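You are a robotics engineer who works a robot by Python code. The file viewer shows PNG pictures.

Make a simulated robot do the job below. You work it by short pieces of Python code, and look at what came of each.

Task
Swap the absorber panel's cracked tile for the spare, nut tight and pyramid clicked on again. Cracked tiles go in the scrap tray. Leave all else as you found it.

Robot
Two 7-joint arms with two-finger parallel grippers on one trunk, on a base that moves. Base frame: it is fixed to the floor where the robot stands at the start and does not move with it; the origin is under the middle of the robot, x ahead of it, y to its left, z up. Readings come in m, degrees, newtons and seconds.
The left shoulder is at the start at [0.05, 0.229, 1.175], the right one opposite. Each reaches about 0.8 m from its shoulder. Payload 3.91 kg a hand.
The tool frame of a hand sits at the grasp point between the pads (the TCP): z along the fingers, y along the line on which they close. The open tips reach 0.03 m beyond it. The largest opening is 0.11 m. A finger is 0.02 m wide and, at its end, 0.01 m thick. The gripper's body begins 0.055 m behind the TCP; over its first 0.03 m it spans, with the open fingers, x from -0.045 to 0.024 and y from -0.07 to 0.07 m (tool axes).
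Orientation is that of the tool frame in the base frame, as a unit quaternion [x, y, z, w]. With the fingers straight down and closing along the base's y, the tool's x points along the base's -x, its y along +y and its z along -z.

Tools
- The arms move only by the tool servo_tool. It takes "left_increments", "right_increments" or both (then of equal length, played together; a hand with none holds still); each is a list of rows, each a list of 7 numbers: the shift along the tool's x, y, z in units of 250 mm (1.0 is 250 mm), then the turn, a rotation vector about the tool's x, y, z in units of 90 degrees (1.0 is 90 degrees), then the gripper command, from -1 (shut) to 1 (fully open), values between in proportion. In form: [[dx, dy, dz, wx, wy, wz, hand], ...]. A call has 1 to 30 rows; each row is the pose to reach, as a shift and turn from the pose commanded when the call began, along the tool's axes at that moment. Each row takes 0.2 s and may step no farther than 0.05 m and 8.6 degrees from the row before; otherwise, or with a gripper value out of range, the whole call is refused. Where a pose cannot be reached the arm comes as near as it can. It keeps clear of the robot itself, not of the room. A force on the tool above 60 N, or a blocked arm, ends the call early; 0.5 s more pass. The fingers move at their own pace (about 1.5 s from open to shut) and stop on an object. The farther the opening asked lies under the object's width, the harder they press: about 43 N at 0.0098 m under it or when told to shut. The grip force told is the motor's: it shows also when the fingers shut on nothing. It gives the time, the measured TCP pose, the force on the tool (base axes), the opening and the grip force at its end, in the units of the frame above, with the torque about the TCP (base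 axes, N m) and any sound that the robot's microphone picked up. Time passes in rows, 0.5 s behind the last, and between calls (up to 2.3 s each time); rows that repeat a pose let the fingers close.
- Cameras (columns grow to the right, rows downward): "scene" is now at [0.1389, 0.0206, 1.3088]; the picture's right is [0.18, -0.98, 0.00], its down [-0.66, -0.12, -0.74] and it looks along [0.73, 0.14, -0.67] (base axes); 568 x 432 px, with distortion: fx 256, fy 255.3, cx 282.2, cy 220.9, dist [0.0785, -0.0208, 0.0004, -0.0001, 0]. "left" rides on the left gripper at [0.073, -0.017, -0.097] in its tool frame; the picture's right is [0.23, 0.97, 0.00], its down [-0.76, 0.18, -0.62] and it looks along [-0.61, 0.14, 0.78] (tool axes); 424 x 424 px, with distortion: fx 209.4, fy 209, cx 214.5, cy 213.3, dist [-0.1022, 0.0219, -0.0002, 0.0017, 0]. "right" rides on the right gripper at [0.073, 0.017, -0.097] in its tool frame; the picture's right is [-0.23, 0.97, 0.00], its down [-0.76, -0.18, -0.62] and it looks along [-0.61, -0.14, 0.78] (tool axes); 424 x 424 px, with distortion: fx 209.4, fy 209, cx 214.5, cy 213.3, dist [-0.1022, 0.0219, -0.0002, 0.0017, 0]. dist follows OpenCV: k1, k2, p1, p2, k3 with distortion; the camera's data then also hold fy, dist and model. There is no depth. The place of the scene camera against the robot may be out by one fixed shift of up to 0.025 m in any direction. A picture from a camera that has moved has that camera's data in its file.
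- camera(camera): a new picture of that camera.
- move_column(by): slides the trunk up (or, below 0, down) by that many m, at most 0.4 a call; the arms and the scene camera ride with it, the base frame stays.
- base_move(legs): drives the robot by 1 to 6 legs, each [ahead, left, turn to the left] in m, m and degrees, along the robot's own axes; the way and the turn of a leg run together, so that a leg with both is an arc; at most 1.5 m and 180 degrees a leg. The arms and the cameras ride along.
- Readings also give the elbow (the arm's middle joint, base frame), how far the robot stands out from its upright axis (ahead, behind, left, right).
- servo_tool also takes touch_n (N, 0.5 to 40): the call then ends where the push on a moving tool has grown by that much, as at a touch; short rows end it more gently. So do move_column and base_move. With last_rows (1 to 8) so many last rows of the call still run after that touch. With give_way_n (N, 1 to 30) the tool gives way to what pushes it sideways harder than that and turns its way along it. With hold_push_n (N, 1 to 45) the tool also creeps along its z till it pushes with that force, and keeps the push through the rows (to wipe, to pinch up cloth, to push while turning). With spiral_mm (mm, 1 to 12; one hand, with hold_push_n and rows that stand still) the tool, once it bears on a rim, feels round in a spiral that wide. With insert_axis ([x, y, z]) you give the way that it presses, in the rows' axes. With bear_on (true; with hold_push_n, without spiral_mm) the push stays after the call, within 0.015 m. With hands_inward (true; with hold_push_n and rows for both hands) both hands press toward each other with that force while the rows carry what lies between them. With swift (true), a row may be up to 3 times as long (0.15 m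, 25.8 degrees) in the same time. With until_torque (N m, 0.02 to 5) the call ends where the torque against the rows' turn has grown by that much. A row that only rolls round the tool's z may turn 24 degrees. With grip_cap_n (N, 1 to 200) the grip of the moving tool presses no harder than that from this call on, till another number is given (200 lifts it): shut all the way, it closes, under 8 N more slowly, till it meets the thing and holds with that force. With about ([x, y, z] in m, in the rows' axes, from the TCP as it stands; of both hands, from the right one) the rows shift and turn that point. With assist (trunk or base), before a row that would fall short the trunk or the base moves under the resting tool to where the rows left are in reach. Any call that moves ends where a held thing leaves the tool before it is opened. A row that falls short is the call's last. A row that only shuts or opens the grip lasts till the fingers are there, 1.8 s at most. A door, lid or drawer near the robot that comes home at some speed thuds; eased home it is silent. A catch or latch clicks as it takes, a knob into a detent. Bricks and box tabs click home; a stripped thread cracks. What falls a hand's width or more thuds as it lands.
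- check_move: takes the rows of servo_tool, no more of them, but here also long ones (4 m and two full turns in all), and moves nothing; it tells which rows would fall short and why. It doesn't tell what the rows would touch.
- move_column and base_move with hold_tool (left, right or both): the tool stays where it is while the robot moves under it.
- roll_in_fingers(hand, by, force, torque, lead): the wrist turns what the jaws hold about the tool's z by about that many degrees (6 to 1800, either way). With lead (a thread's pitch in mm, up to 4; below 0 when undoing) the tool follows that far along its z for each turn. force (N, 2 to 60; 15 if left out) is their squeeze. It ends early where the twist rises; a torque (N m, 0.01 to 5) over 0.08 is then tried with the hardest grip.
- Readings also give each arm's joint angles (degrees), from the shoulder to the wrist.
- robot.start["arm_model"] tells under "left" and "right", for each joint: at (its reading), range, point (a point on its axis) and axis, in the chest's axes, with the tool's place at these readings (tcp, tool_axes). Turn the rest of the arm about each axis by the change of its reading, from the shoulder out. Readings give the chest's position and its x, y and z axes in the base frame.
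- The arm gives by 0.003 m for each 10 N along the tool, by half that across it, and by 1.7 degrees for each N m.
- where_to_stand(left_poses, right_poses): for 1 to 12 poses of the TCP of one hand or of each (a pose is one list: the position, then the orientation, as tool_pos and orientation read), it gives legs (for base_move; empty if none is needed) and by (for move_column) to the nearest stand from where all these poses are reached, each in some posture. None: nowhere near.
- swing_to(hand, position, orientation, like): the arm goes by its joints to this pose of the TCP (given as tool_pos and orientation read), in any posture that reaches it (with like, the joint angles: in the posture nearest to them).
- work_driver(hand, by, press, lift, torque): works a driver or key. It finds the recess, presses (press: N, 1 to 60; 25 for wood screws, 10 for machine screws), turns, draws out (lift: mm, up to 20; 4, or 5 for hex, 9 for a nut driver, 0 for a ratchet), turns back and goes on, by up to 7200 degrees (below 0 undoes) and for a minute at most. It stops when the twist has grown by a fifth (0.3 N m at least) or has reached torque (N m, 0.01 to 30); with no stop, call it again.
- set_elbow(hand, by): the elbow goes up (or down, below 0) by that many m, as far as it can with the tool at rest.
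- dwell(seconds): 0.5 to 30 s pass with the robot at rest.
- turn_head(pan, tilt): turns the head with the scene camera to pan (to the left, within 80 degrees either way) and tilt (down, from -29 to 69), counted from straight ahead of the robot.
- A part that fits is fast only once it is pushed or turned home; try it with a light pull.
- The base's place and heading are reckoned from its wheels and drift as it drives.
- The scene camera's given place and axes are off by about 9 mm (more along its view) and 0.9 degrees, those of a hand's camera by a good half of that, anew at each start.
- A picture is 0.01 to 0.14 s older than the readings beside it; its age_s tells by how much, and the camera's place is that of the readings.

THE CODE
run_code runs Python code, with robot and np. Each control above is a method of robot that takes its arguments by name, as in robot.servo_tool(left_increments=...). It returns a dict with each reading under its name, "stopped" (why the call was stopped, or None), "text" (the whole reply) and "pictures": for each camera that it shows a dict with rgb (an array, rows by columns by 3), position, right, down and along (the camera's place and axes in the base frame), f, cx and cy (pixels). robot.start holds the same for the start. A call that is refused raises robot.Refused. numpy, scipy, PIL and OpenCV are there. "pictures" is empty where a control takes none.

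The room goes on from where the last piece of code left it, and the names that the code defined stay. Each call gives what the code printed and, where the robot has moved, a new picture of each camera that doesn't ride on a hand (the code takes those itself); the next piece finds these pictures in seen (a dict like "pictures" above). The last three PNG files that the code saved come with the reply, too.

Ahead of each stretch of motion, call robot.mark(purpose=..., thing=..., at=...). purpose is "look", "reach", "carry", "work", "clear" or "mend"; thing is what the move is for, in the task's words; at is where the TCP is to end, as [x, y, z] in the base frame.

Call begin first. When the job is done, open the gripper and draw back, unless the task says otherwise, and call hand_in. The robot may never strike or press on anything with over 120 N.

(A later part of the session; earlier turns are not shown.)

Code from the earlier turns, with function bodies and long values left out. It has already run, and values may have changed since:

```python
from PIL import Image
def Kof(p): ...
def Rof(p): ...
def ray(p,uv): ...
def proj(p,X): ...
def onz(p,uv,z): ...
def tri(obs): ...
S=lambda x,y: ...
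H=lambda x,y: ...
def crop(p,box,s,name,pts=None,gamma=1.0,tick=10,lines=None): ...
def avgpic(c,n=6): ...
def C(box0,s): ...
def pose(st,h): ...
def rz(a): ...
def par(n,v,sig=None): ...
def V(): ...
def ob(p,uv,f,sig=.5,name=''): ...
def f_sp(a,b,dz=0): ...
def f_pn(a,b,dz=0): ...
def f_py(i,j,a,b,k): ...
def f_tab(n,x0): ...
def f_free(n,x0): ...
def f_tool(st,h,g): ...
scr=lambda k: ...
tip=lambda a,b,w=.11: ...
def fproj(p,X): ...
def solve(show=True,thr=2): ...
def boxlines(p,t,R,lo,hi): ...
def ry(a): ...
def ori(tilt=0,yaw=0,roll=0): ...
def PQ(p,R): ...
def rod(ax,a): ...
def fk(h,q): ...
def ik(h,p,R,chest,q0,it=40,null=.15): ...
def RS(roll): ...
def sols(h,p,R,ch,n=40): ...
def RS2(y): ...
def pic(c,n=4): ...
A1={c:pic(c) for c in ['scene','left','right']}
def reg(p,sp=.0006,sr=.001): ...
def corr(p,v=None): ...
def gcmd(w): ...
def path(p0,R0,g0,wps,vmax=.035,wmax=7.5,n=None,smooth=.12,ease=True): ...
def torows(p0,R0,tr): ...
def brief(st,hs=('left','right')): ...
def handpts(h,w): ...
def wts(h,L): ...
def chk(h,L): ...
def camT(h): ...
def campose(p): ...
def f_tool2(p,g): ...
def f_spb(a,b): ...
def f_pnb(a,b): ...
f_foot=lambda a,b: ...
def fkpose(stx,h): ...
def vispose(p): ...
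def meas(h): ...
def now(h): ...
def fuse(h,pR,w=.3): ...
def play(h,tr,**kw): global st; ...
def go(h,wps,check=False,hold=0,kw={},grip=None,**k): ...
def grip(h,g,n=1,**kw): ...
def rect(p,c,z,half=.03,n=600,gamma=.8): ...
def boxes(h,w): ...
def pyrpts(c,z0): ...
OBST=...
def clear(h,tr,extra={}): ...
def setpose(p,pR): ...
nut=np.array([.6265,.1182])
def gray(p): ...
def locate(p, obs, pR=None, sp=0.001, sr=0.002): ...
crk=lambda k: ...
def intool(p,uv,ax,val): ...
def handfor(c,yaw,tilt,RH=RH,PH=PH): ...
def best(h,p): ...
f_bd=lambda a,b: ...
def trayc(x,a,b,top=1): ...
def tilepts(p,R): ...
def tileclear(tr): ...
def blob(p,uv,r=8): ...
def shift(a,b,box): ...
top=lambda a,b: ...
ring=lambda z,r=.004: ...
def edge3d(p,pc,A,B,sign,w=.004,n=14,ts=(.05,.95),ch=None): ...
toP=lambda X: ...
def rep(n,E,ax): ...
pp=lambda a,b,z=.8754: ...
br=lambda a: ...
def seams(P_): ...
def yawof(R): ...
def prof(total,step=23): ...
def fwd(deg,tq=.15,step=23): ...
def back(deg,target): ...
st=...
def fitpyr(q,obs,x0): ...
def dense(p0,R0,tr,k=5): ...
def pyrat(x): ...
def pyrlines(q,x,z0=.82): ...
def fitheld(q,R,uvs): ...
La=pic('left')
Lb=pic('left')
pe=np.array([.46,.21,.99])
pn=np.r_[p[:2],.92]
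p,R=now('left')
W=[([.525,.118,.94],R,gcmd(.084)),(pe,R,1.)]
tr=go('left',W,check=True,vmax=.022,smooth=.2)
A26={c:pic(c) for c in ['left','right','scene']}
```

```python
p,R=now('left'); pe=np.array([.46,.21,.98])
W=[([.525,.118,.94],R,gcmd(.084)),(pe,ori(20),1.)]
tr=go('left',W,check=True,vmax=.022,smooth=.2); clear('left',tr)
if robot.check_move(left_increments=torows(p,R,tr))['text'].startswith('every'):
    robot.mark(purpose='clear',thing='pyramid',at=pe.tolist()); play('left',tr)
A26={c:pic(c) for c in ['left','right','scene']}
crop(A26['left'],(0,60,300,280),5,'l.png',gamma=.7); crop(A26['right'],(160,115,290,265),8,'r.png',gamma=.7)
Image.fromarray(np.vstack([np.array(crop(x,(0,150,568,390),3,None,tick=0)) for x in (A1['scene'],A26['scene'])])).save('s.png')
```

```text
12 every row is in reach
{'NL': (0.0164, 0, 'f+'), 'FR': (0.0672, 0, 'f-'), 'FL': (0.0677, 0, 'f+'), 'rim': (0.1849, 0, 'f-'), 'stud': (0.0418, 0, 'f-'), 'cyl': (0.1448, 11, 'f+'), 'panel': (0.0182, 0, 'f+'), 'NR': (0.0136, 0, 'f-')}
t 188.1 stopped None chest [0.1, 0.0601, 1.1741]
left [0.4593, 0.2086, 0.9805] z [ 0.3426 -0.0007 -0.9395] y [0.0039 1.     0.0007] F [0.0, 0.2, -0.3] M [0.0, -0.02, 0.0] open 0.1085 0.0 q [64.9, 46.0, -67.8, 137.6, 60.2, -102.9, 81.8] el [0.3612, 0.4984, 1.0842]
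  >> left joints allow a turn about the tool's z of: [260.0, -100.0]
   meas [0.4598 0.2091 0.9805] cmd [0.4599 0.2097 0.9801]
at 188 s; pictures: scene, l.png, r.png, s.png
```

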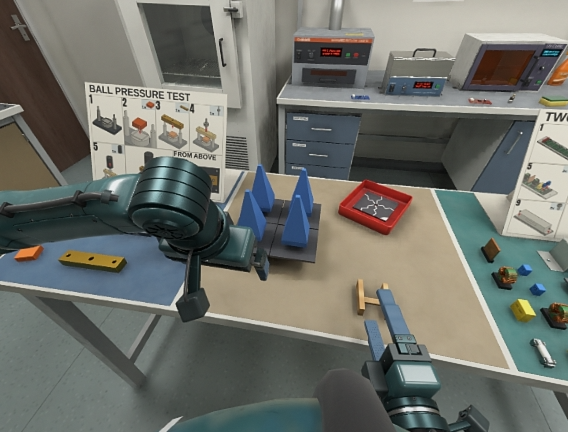

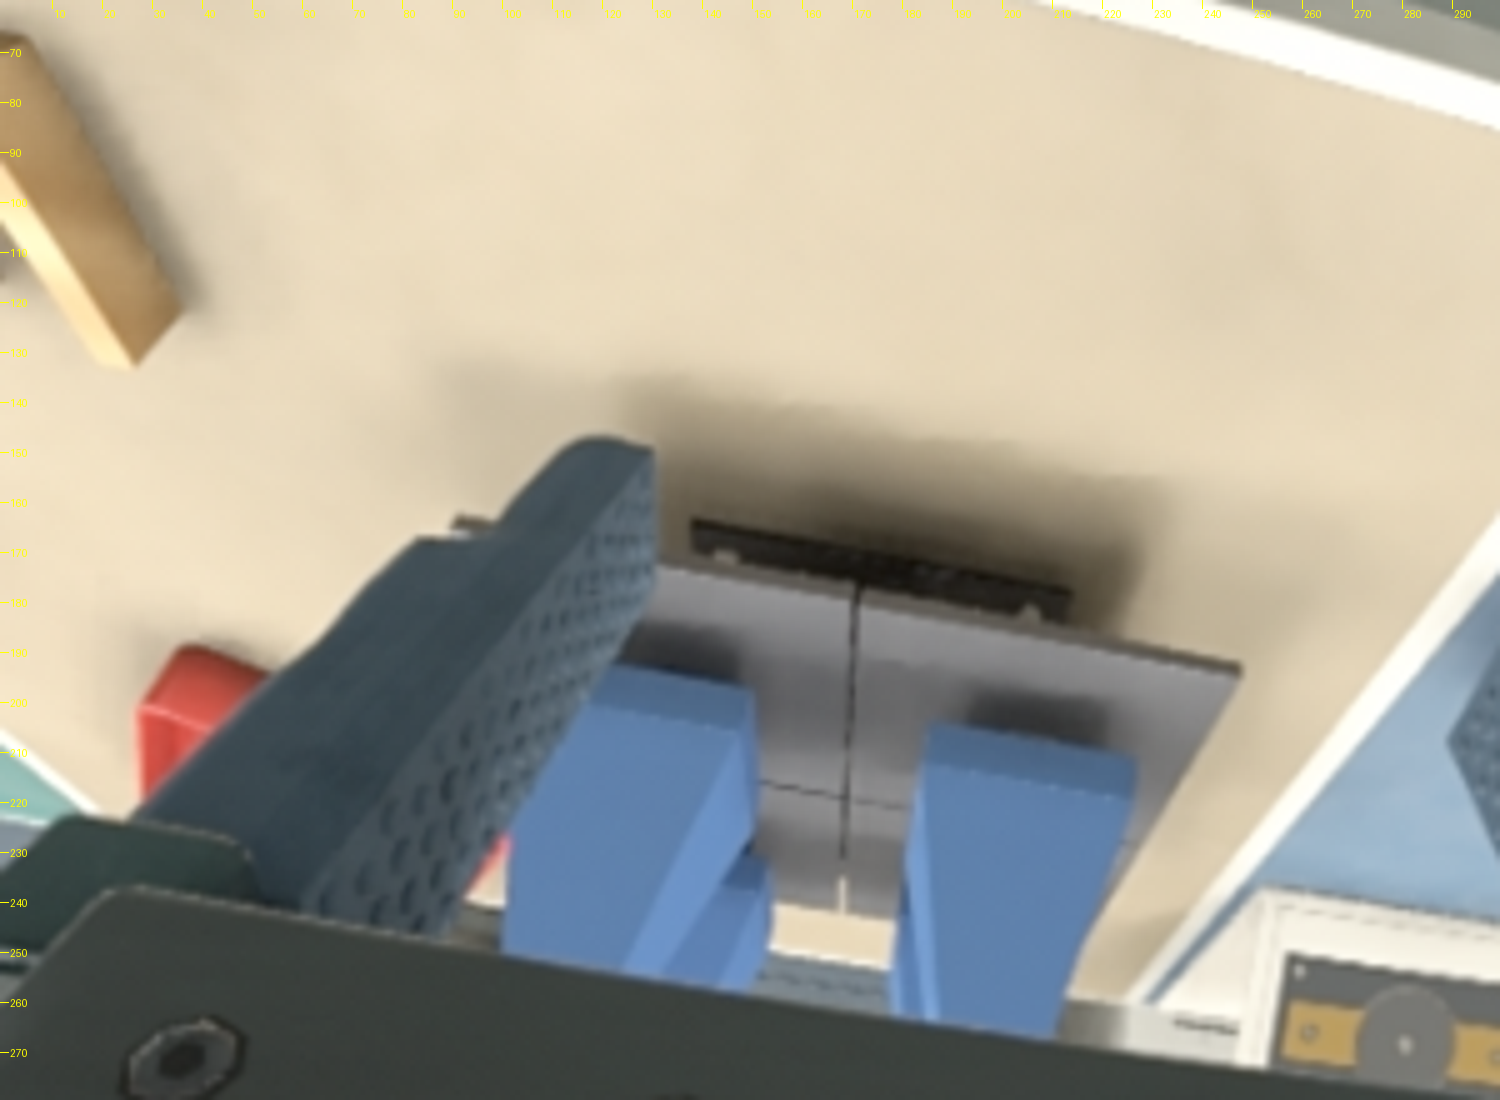

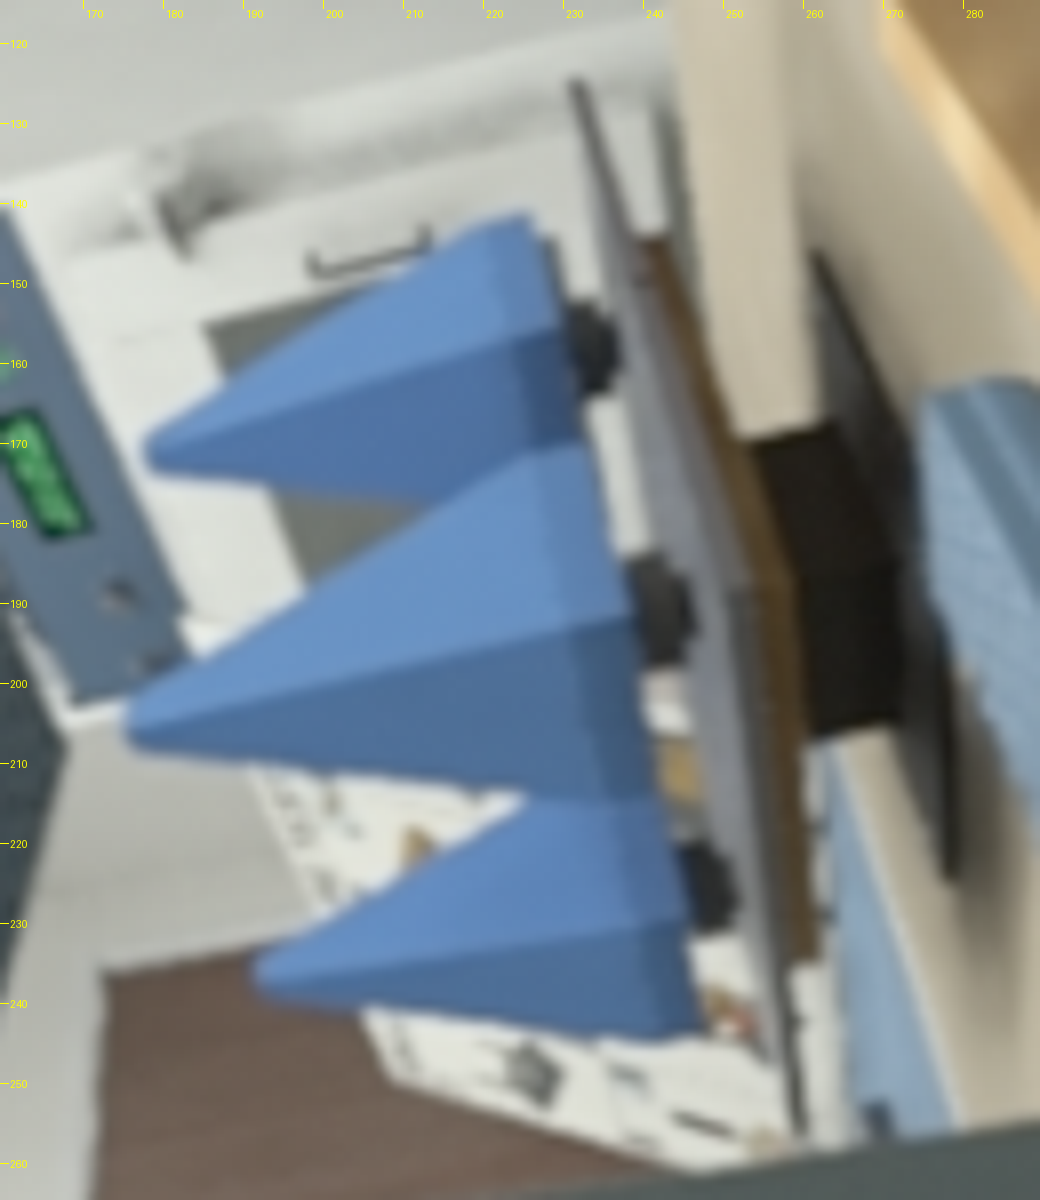

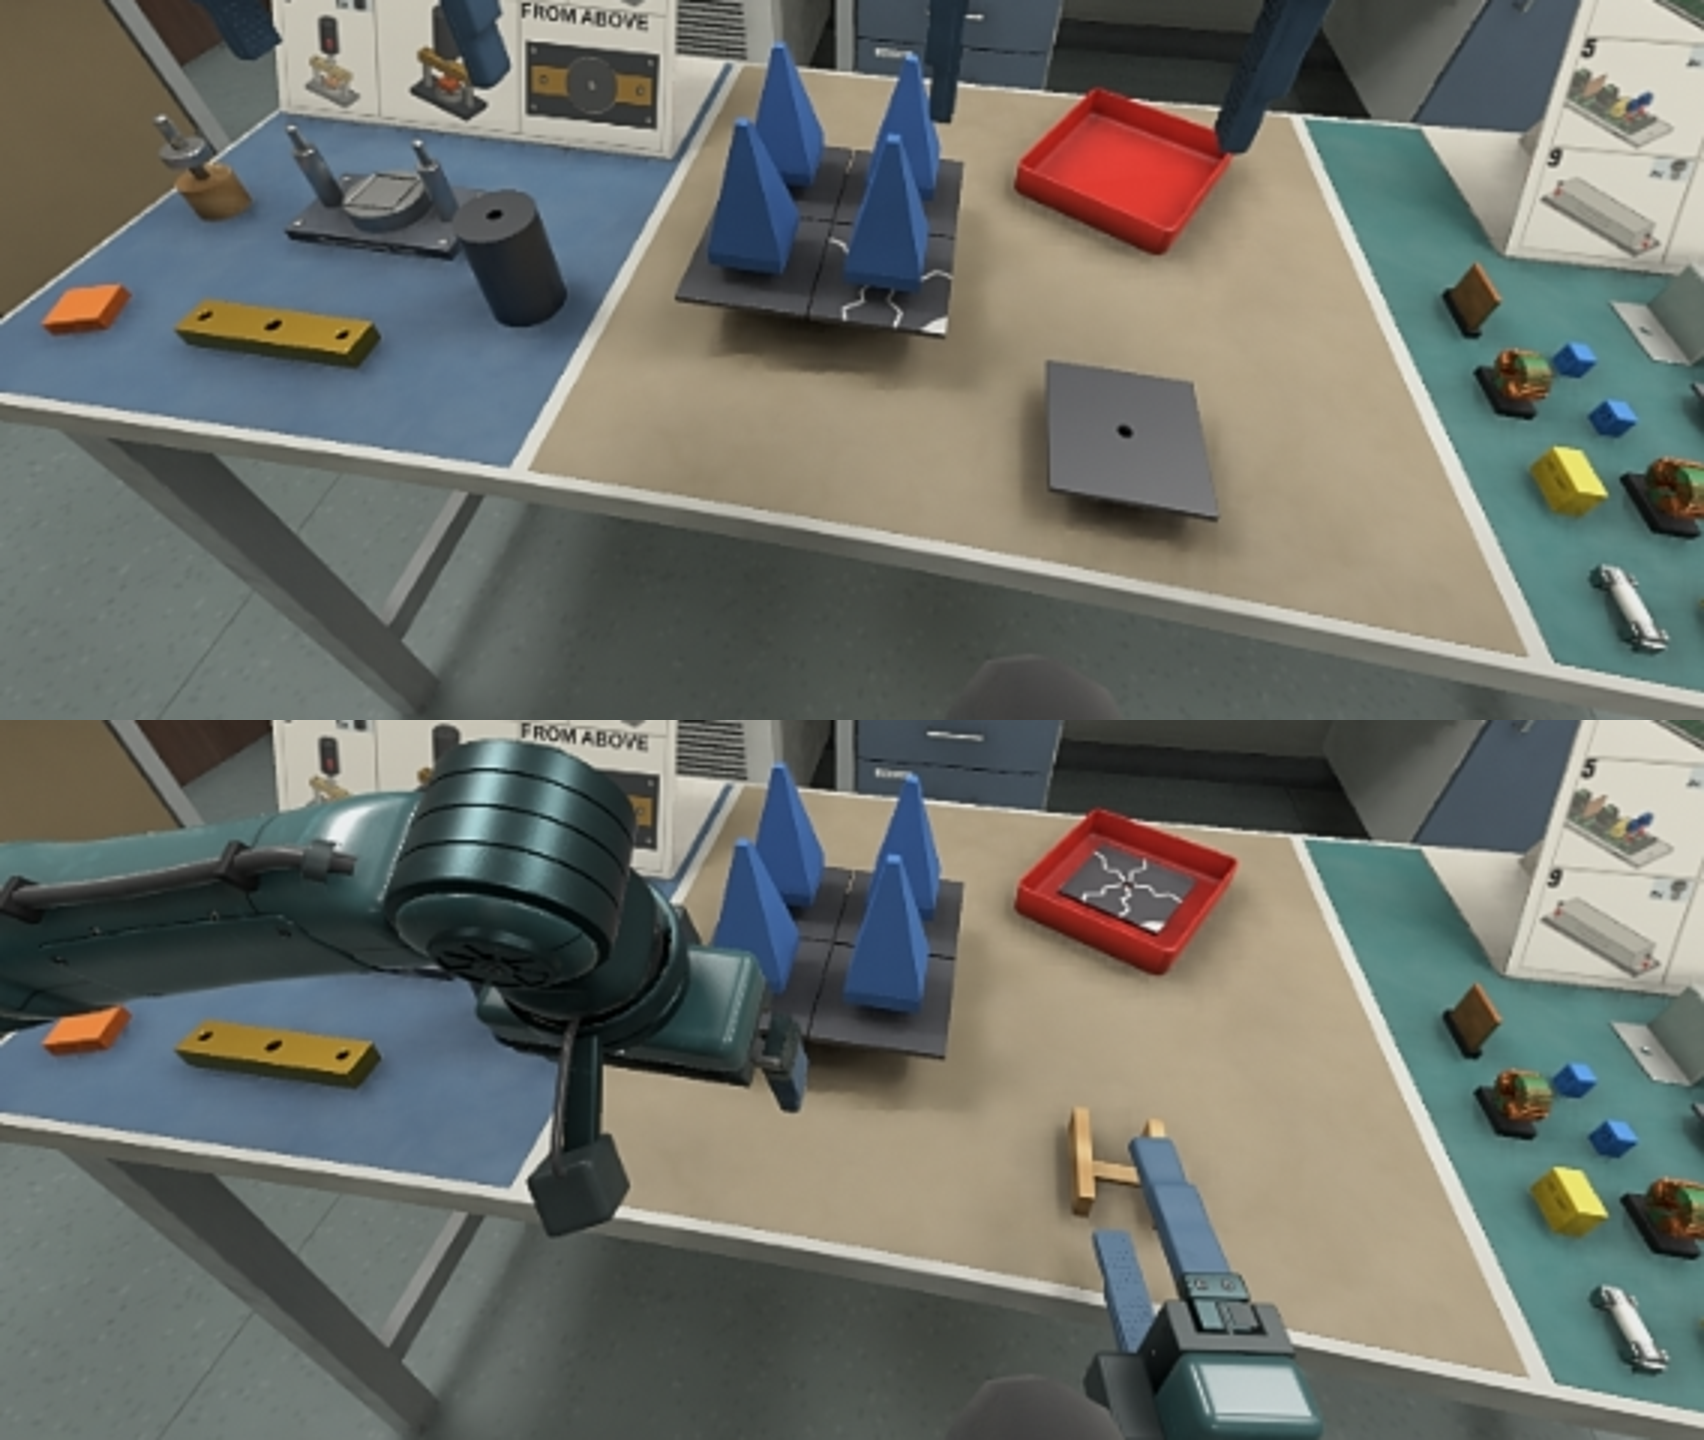

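Request:
hand_in()

```text
Handed in.
```

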